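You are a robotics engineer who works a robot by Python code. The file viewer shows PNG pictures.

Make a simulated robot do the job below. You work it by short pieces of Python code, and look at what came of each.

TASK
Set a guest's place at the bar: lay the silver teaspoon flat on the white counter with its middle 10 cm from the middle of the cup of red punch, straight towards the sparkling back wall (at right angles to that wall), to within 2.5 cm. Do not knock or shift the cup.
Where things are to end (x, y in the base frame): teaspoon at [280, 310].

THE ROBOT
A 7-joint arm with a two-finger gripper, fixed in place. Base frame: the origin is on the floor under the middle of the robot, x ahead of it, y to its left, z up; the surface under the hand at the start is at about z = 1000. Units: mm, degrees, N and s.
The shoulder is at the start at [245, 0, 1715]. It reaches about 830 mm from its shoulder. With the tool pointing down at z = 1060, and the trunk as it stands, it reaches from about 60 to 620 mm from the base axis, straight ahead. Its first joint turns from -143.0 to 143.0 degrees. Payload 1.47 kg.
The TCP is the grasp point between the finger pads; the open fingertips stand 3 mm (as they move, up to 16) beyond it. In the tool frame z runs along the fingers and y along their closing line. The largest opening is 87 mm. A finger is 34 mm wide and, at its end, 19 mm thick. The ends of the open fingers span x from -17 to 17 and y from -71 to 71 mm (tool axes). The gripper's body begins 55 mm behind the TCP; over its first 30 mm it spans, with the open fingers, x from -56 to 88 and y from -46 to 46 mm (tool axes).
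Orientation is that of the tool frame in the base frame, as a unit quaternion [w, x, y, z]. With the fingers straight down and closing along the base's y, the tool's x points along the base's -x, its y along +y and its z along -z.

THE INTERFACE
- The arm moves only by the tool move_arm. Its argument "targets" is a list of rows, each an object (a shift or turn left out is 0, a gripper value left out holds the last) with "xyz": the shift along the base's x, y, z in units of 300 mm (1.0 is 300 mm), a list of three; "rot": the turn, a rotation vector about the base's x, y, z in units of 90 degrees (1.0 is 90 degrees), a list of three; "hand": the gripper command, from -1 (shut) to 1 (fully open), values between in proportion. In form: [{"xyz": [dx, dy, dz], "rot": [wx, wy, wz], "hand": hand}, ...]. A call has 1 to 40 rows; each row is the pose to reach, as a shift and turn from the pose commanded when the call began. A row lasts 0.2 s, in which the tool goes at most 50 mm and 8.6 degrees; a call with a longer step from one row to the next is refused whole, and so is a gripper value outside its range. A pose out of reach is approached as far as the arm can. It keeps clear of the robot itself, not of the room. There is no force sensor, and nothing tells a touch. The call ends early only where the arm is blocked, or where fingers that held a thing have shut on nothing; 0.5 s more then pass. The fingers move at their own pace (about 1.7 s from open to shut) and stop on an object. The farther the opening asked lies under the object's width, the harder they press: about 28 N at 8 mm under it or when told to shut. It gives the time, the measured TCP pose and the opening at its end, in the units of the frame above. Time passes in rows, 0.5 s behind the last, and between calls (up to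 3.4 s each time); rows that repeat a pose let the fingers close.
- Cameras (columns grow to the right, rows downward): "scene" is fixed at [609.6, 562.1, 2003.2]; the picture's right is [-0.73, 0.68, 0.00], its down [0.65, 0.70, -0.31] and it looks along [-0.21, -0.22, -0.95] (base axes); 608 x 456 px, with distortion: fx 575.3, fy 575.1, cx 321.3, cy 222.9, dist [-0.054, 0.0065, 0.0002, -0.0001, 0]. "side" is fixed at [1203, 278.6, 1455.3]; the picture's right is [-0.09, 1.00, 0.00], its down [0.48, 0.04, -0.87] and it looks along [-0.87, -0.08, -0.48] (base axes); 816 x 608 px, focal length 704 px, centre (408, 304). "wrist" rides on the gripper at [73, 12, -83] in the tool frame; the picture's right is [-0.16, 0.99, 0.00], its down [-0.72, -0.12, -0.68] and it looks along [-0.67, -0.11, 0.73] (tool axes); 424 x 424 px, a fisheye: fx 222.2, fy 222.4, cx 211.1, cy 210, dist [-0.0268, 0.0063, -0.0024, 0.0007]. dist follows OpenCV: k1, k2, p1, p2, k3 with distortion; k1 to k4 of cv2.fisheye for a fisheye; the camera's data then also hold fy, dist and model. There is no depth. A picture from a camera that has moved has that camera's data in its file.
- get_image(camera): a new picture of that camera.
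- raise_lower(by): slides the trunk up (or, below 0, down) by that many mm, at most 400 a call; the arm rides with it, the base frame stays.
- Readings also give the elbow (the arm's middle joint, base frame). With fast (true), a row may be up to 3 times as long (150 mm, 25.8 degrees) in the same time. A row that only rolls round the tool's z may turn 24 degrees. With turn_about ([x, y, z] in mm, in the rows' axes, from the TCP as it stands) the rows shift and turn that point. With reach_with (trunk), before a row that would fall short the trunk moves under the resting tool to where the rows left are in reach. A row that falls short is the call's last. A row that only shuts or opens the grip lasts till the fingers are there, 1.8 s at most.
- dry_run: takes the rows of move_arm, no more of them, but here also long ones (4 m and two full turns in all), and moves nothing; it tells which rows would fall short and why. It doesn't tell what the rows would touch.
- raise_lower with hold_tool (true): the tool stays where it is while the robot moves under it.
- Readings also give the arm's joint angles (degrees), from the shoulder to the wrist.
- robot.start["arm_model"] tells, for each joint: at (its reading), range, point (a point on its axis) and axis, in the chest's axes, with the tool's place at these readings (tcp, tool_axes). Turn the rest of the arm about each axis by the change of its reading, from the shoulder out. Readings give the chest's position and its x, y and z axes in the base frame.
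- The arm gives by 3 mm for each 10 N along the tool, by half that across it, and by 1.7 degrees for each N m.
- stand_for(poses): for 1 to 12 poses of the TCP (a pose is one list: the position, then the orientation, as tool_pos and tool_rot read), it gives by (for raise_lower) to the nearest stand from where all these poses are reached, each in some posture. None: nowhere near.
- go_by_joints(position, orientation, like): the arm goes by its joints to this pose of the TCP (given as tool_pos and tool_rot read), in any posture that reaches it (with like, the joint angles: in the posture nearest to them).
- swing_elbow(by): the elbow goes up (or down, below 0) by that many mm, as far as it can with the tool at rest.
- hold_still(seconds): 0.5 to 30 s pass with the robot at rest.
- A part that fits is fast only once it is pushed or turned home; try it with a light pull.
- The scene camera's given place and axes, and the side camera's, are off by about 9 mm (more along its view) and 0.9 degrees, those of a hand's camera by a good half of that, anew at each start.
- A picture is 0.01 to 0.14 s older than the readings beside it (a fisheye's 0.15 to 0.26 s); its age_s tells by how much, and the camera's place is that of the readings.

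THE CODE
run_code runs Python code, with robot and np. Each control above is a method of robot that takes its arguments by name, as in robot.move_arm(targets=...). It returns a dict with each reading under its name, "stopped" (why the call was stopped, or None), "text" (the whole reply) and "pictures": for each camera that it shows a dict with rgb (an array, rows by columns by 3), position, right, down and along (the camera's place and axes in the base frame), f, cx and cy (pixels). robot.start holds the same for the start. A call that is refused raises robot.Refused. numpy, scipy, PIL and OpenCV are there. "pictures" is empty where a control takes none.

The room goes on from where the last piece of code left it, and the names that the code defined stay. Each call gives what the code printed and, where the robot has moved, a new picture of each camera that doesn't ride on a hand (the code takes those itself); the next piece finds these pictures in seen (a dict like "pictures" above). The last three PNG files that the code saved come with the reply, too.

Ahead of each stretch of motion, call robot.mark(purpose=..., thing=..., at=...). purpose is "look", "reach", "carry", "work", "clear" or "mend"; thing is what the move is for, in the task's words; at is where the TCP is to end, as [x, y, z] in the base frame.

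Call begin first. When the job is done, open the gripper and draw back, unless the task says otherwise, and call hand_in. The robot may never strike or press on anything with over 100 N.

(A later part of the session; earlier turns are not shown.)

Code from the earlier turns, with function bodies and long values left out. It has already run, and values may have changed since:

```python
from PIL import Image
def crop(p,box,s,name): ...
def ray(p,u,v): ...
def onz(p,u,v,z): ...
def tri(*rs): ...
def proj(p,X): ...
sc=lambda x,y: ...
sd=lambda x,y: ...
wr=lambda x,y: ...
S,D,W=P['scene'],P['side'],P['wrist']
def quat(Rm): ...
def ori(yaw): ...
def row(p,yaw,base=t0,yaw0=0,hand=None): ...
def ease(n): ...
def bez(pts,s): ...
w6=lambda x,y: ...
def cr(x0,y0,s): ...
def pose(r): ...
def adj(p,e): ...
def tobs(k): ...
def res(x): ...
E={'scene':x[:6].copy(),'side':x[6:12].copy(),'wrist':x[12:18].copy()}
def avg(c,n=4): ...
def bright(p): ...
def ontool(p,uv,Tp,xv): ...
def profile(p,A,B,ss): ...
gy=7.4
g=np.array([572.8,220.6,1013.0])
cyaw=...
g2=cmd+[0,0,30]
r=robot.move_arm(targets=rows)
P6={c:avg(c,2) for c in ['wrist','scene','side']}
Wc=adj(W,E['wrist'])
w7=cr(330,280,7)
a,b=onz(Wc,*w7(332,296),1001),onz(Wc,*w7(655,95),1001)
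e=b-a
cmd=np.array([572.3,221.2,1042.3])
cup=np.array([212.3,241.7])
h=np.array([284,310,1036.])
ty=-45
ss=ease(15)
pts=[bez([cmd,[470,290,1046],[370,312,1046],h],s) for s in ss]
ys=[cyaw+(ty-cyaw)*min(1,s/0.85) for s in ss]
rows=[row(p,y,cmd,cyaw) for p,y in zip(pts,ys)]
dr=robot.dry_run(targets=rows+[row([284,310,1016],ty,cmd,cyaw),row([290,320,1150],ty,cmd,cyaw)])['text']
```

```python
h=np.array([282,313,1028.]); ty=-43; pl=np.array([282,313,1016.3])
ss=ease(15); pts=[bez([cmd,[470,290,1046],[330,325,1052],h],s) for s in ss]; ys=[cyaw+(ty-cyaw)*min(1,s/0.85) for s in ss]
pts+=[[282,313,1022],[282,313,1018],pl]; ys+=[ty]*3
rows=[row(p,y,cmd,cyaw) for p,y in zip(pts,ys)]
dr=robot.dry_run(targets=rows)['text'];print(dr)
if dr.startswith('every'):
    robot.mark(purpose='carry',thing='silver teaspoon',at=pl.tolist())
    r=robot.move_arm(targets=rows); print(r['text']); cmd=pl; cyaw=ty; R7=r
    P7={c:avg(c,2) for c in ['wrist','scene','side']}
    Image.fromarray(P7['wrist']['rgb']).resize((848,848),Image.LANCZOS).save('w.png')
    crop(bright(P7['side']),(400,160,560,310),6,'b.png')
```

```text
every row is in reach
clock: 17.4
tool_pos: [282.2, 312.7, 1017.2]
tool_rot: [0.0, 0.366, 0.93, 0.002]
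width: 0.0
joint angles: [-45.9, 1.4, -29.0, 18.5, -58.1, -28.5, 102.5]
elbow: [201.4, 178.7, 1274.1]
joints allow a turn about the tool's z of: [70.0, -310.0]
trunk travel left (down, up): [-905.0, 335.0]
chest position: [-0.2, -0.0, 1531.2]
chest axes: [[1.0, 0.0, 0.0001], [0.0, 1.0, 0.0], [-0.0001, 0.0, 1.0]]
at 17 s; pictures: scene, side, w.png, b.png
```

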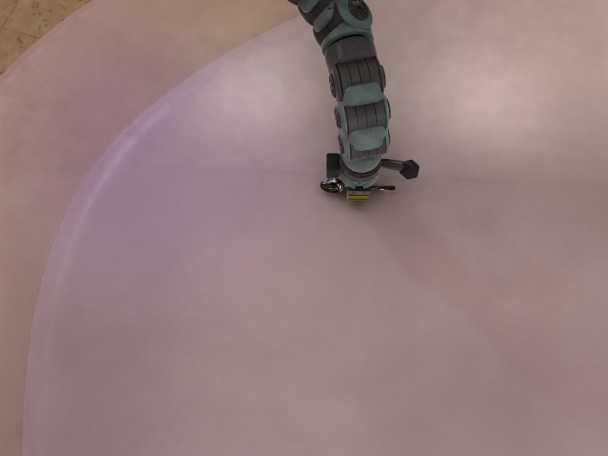

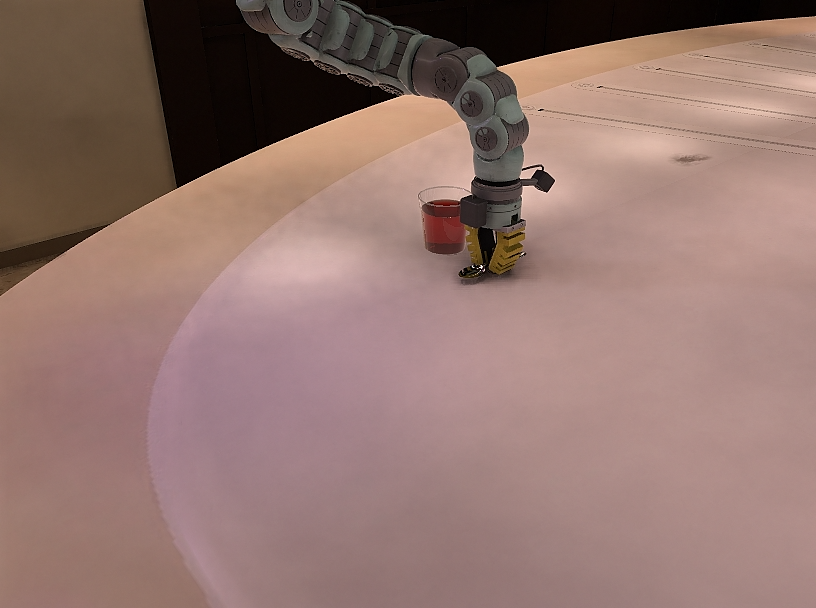

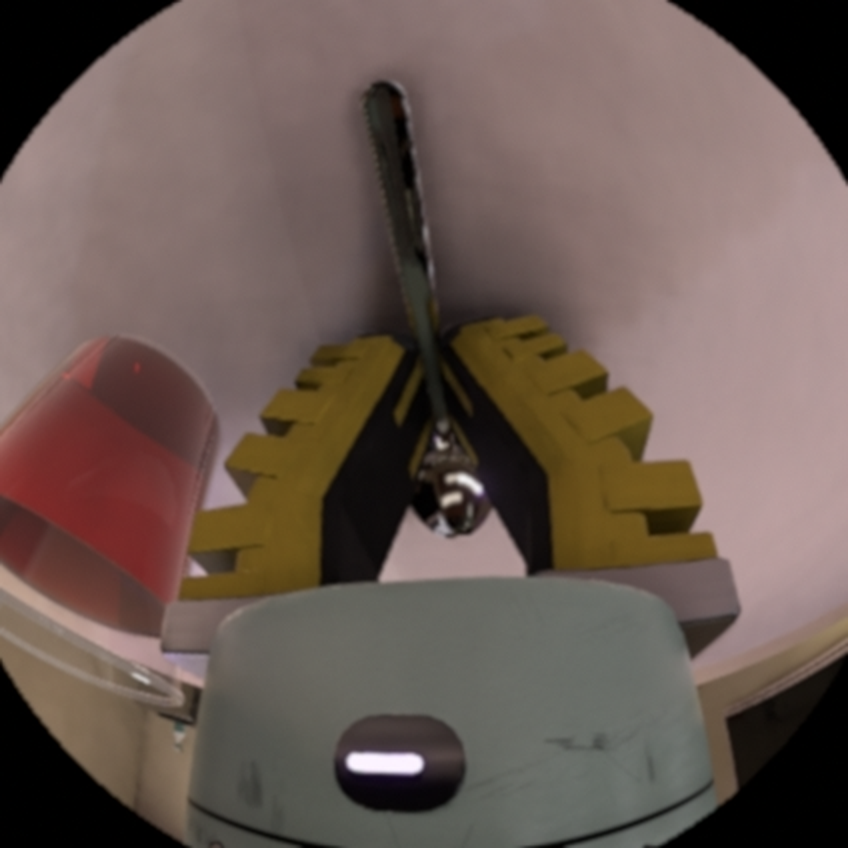

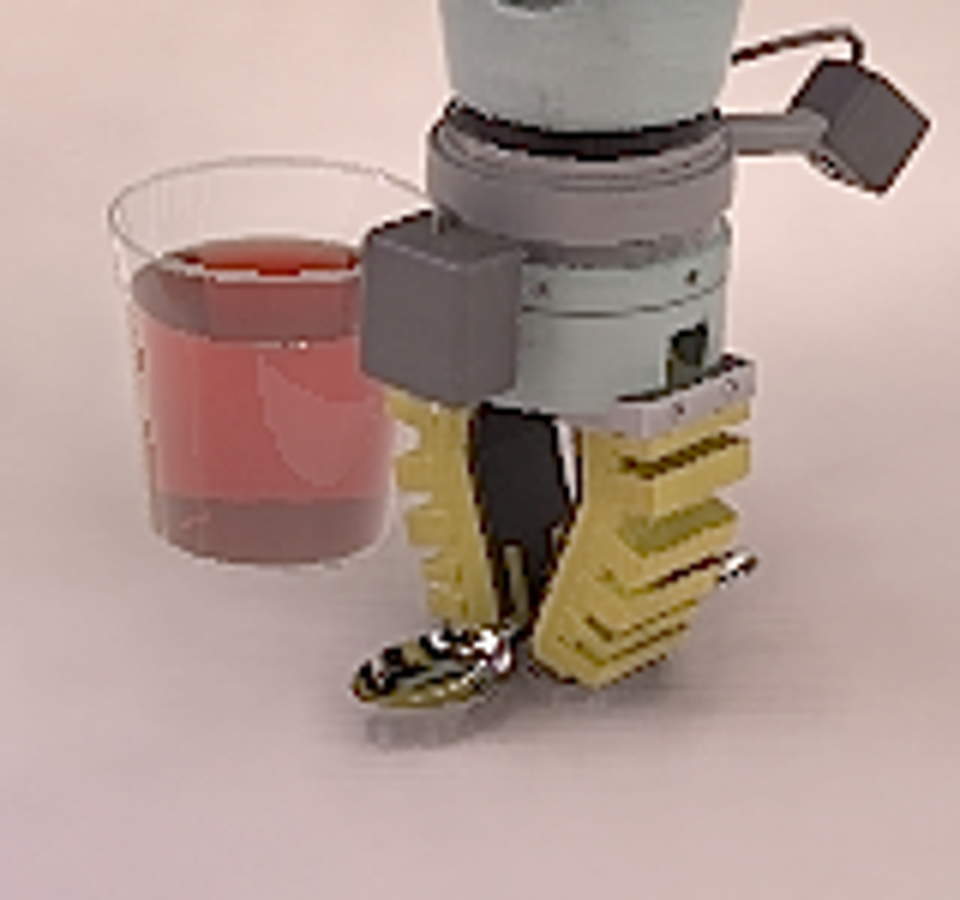

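```python
end=np.array([385,315,1150.])
rows=[row(cmd,ty,cmd,cyaw,hand=-0.55)]
for s in ease(8):
    p=bez([cmd,[282,313,1090],[300,322,1140],end],s)
    rows.append(row(p,ty,cmd,cyaw,hand=1 if p[2]>1120 else None))
dr=robot.dry_run(targets=rows)['text'];print(dr)
if dr.startswith('every'):
    robot.mark(purpose='clear',thing='silver teaspoon',at=end.tolist())
    r=robot.move_arm(targets=rows); print(r['text']); cmd=end; R8=r
    P8={c:avg(c,2) for c in ['wrist','scene','side']}
    crop(P8['scene'],(300,80,420,210),8,'a.png')
    crop(P8['side'],(400,160,560,310),6,'b.png')
```

```text
every row is in reach
clock: 20.2
tool_pos: [387.0, 314.7, 1149.8]
tool_rot: [-0.001, 0.369, 0.93, -0.001]
width: 87.4
joint angles: [-46.2, 7.3, -31.0, 24.9, -65.8, -38.7, 79.9]
elbow: [259.2, 221.3, 1337.2]
joints allow a turn about the tool's z of: [90.0, -250.0]
trunk travel left (down, up): [-905.0, 335.0]
chest position: [-0.2, -0.0, 1531.2]
chest axes: [[1.0, 0.0, 0.0], [0.0, 1.0, 0.0], [0.0, 0.0, 1.0]]
at 20 s; pictures: scene, side, a.png, b.png
```

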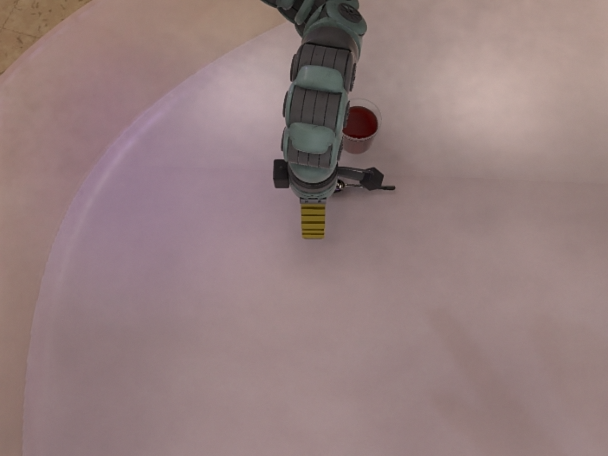

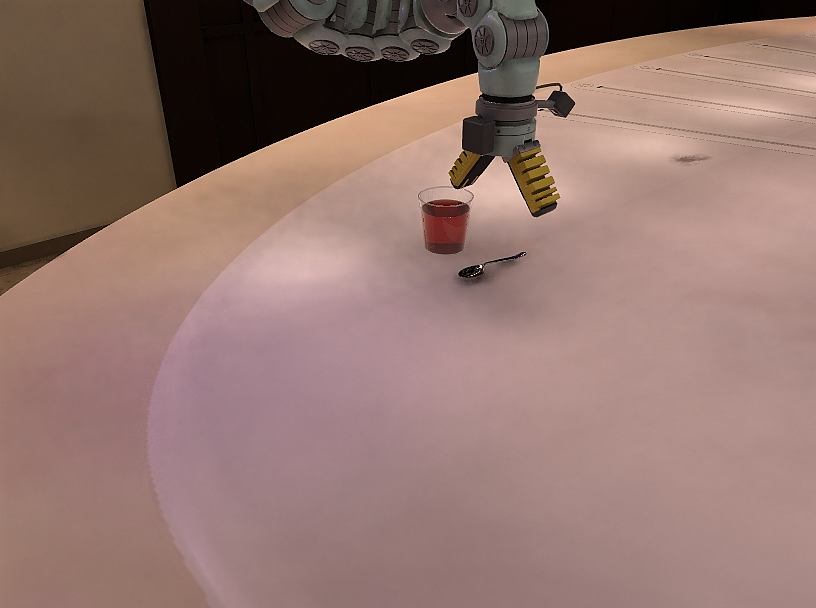

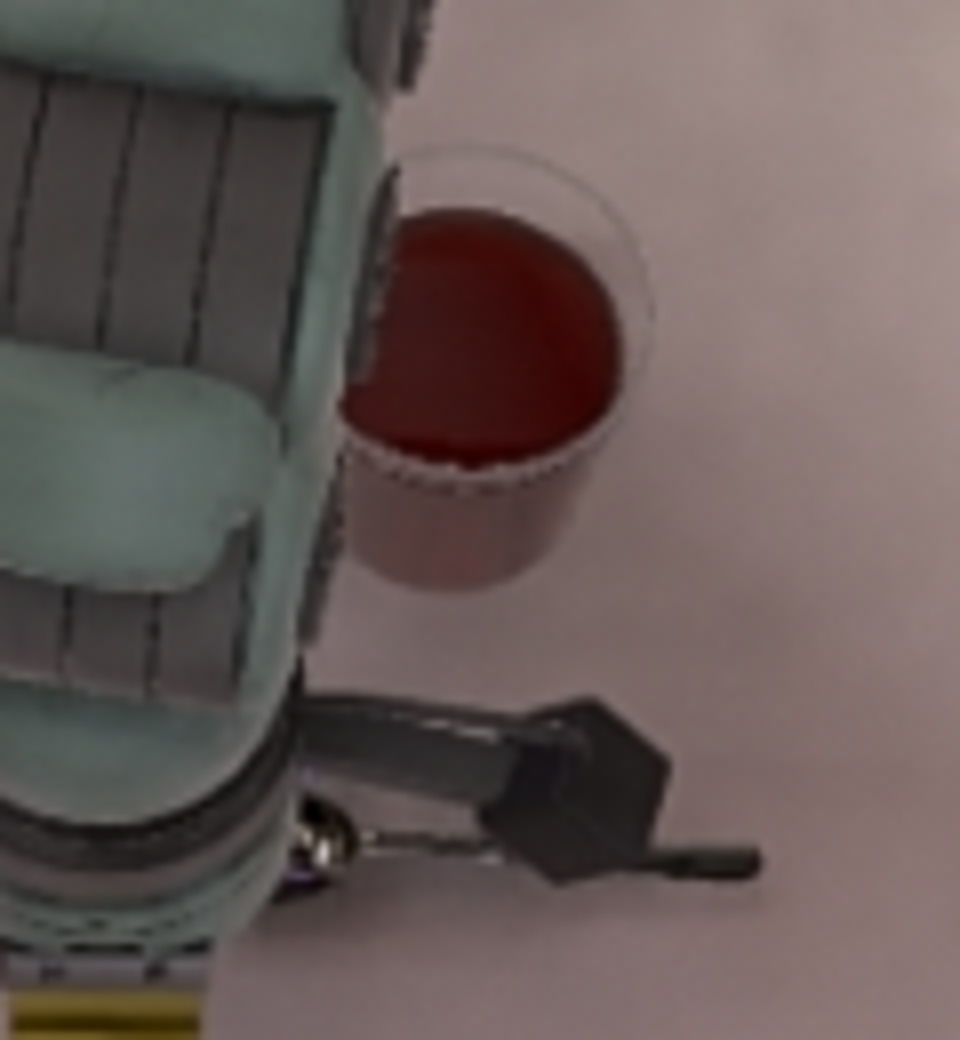

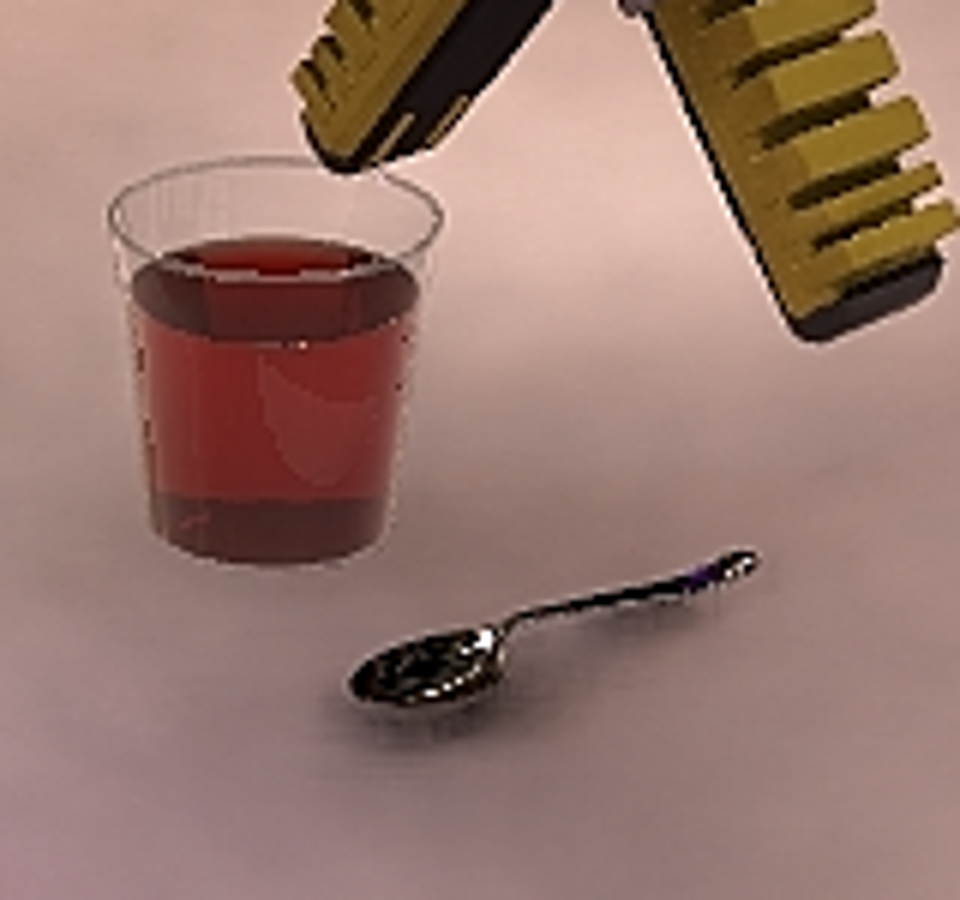

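```python
S8,D8=adj(P8['scene'],E['scene']),adj(P8['side'],E['side']); s8,d8=cr(300,80,8),cr(400,160,6)
e_,_=tri(ray(S8,*s8(762,864)),ray(D8,*d8(752,554))); n_,_=tri(ray(S8,*s8(358,842)),ray(D8,*d8(496,634))); t_=onz(D8,*d8(355,692),1010.3)
m=(e_+t_)[:2]/2; v=m-cup
print(e_,n_,t_,'middle',m,'from cup',np.linalg.norm(v),np.degrees(np.arctan2(v[1],v[0])),'from given',np.linalg.norm(m-[280,310]))
for p in (D,P8['side']):
    a=p['rgb'][195:258,412:480].astype(float); k=(a[...,0]>2*a[...,1]); print(np.argwhere(k).mean(0),k.sum())
```

```text
[ 228.7  362.5 1002.8] [ 296.9  297.7 1012.3] [ 324.93  264.76 1010.3 ] middle [276.81 313.63] from cup 96.62321549974656 48.1111662352123 from given 4.830043426523687
[28.5  33.51] 1408
[28.53 33.38] 1417
at 20 s; pictures: none, as the robot has not moved
```

Request:
hand_in()

```text
Handed in.
```

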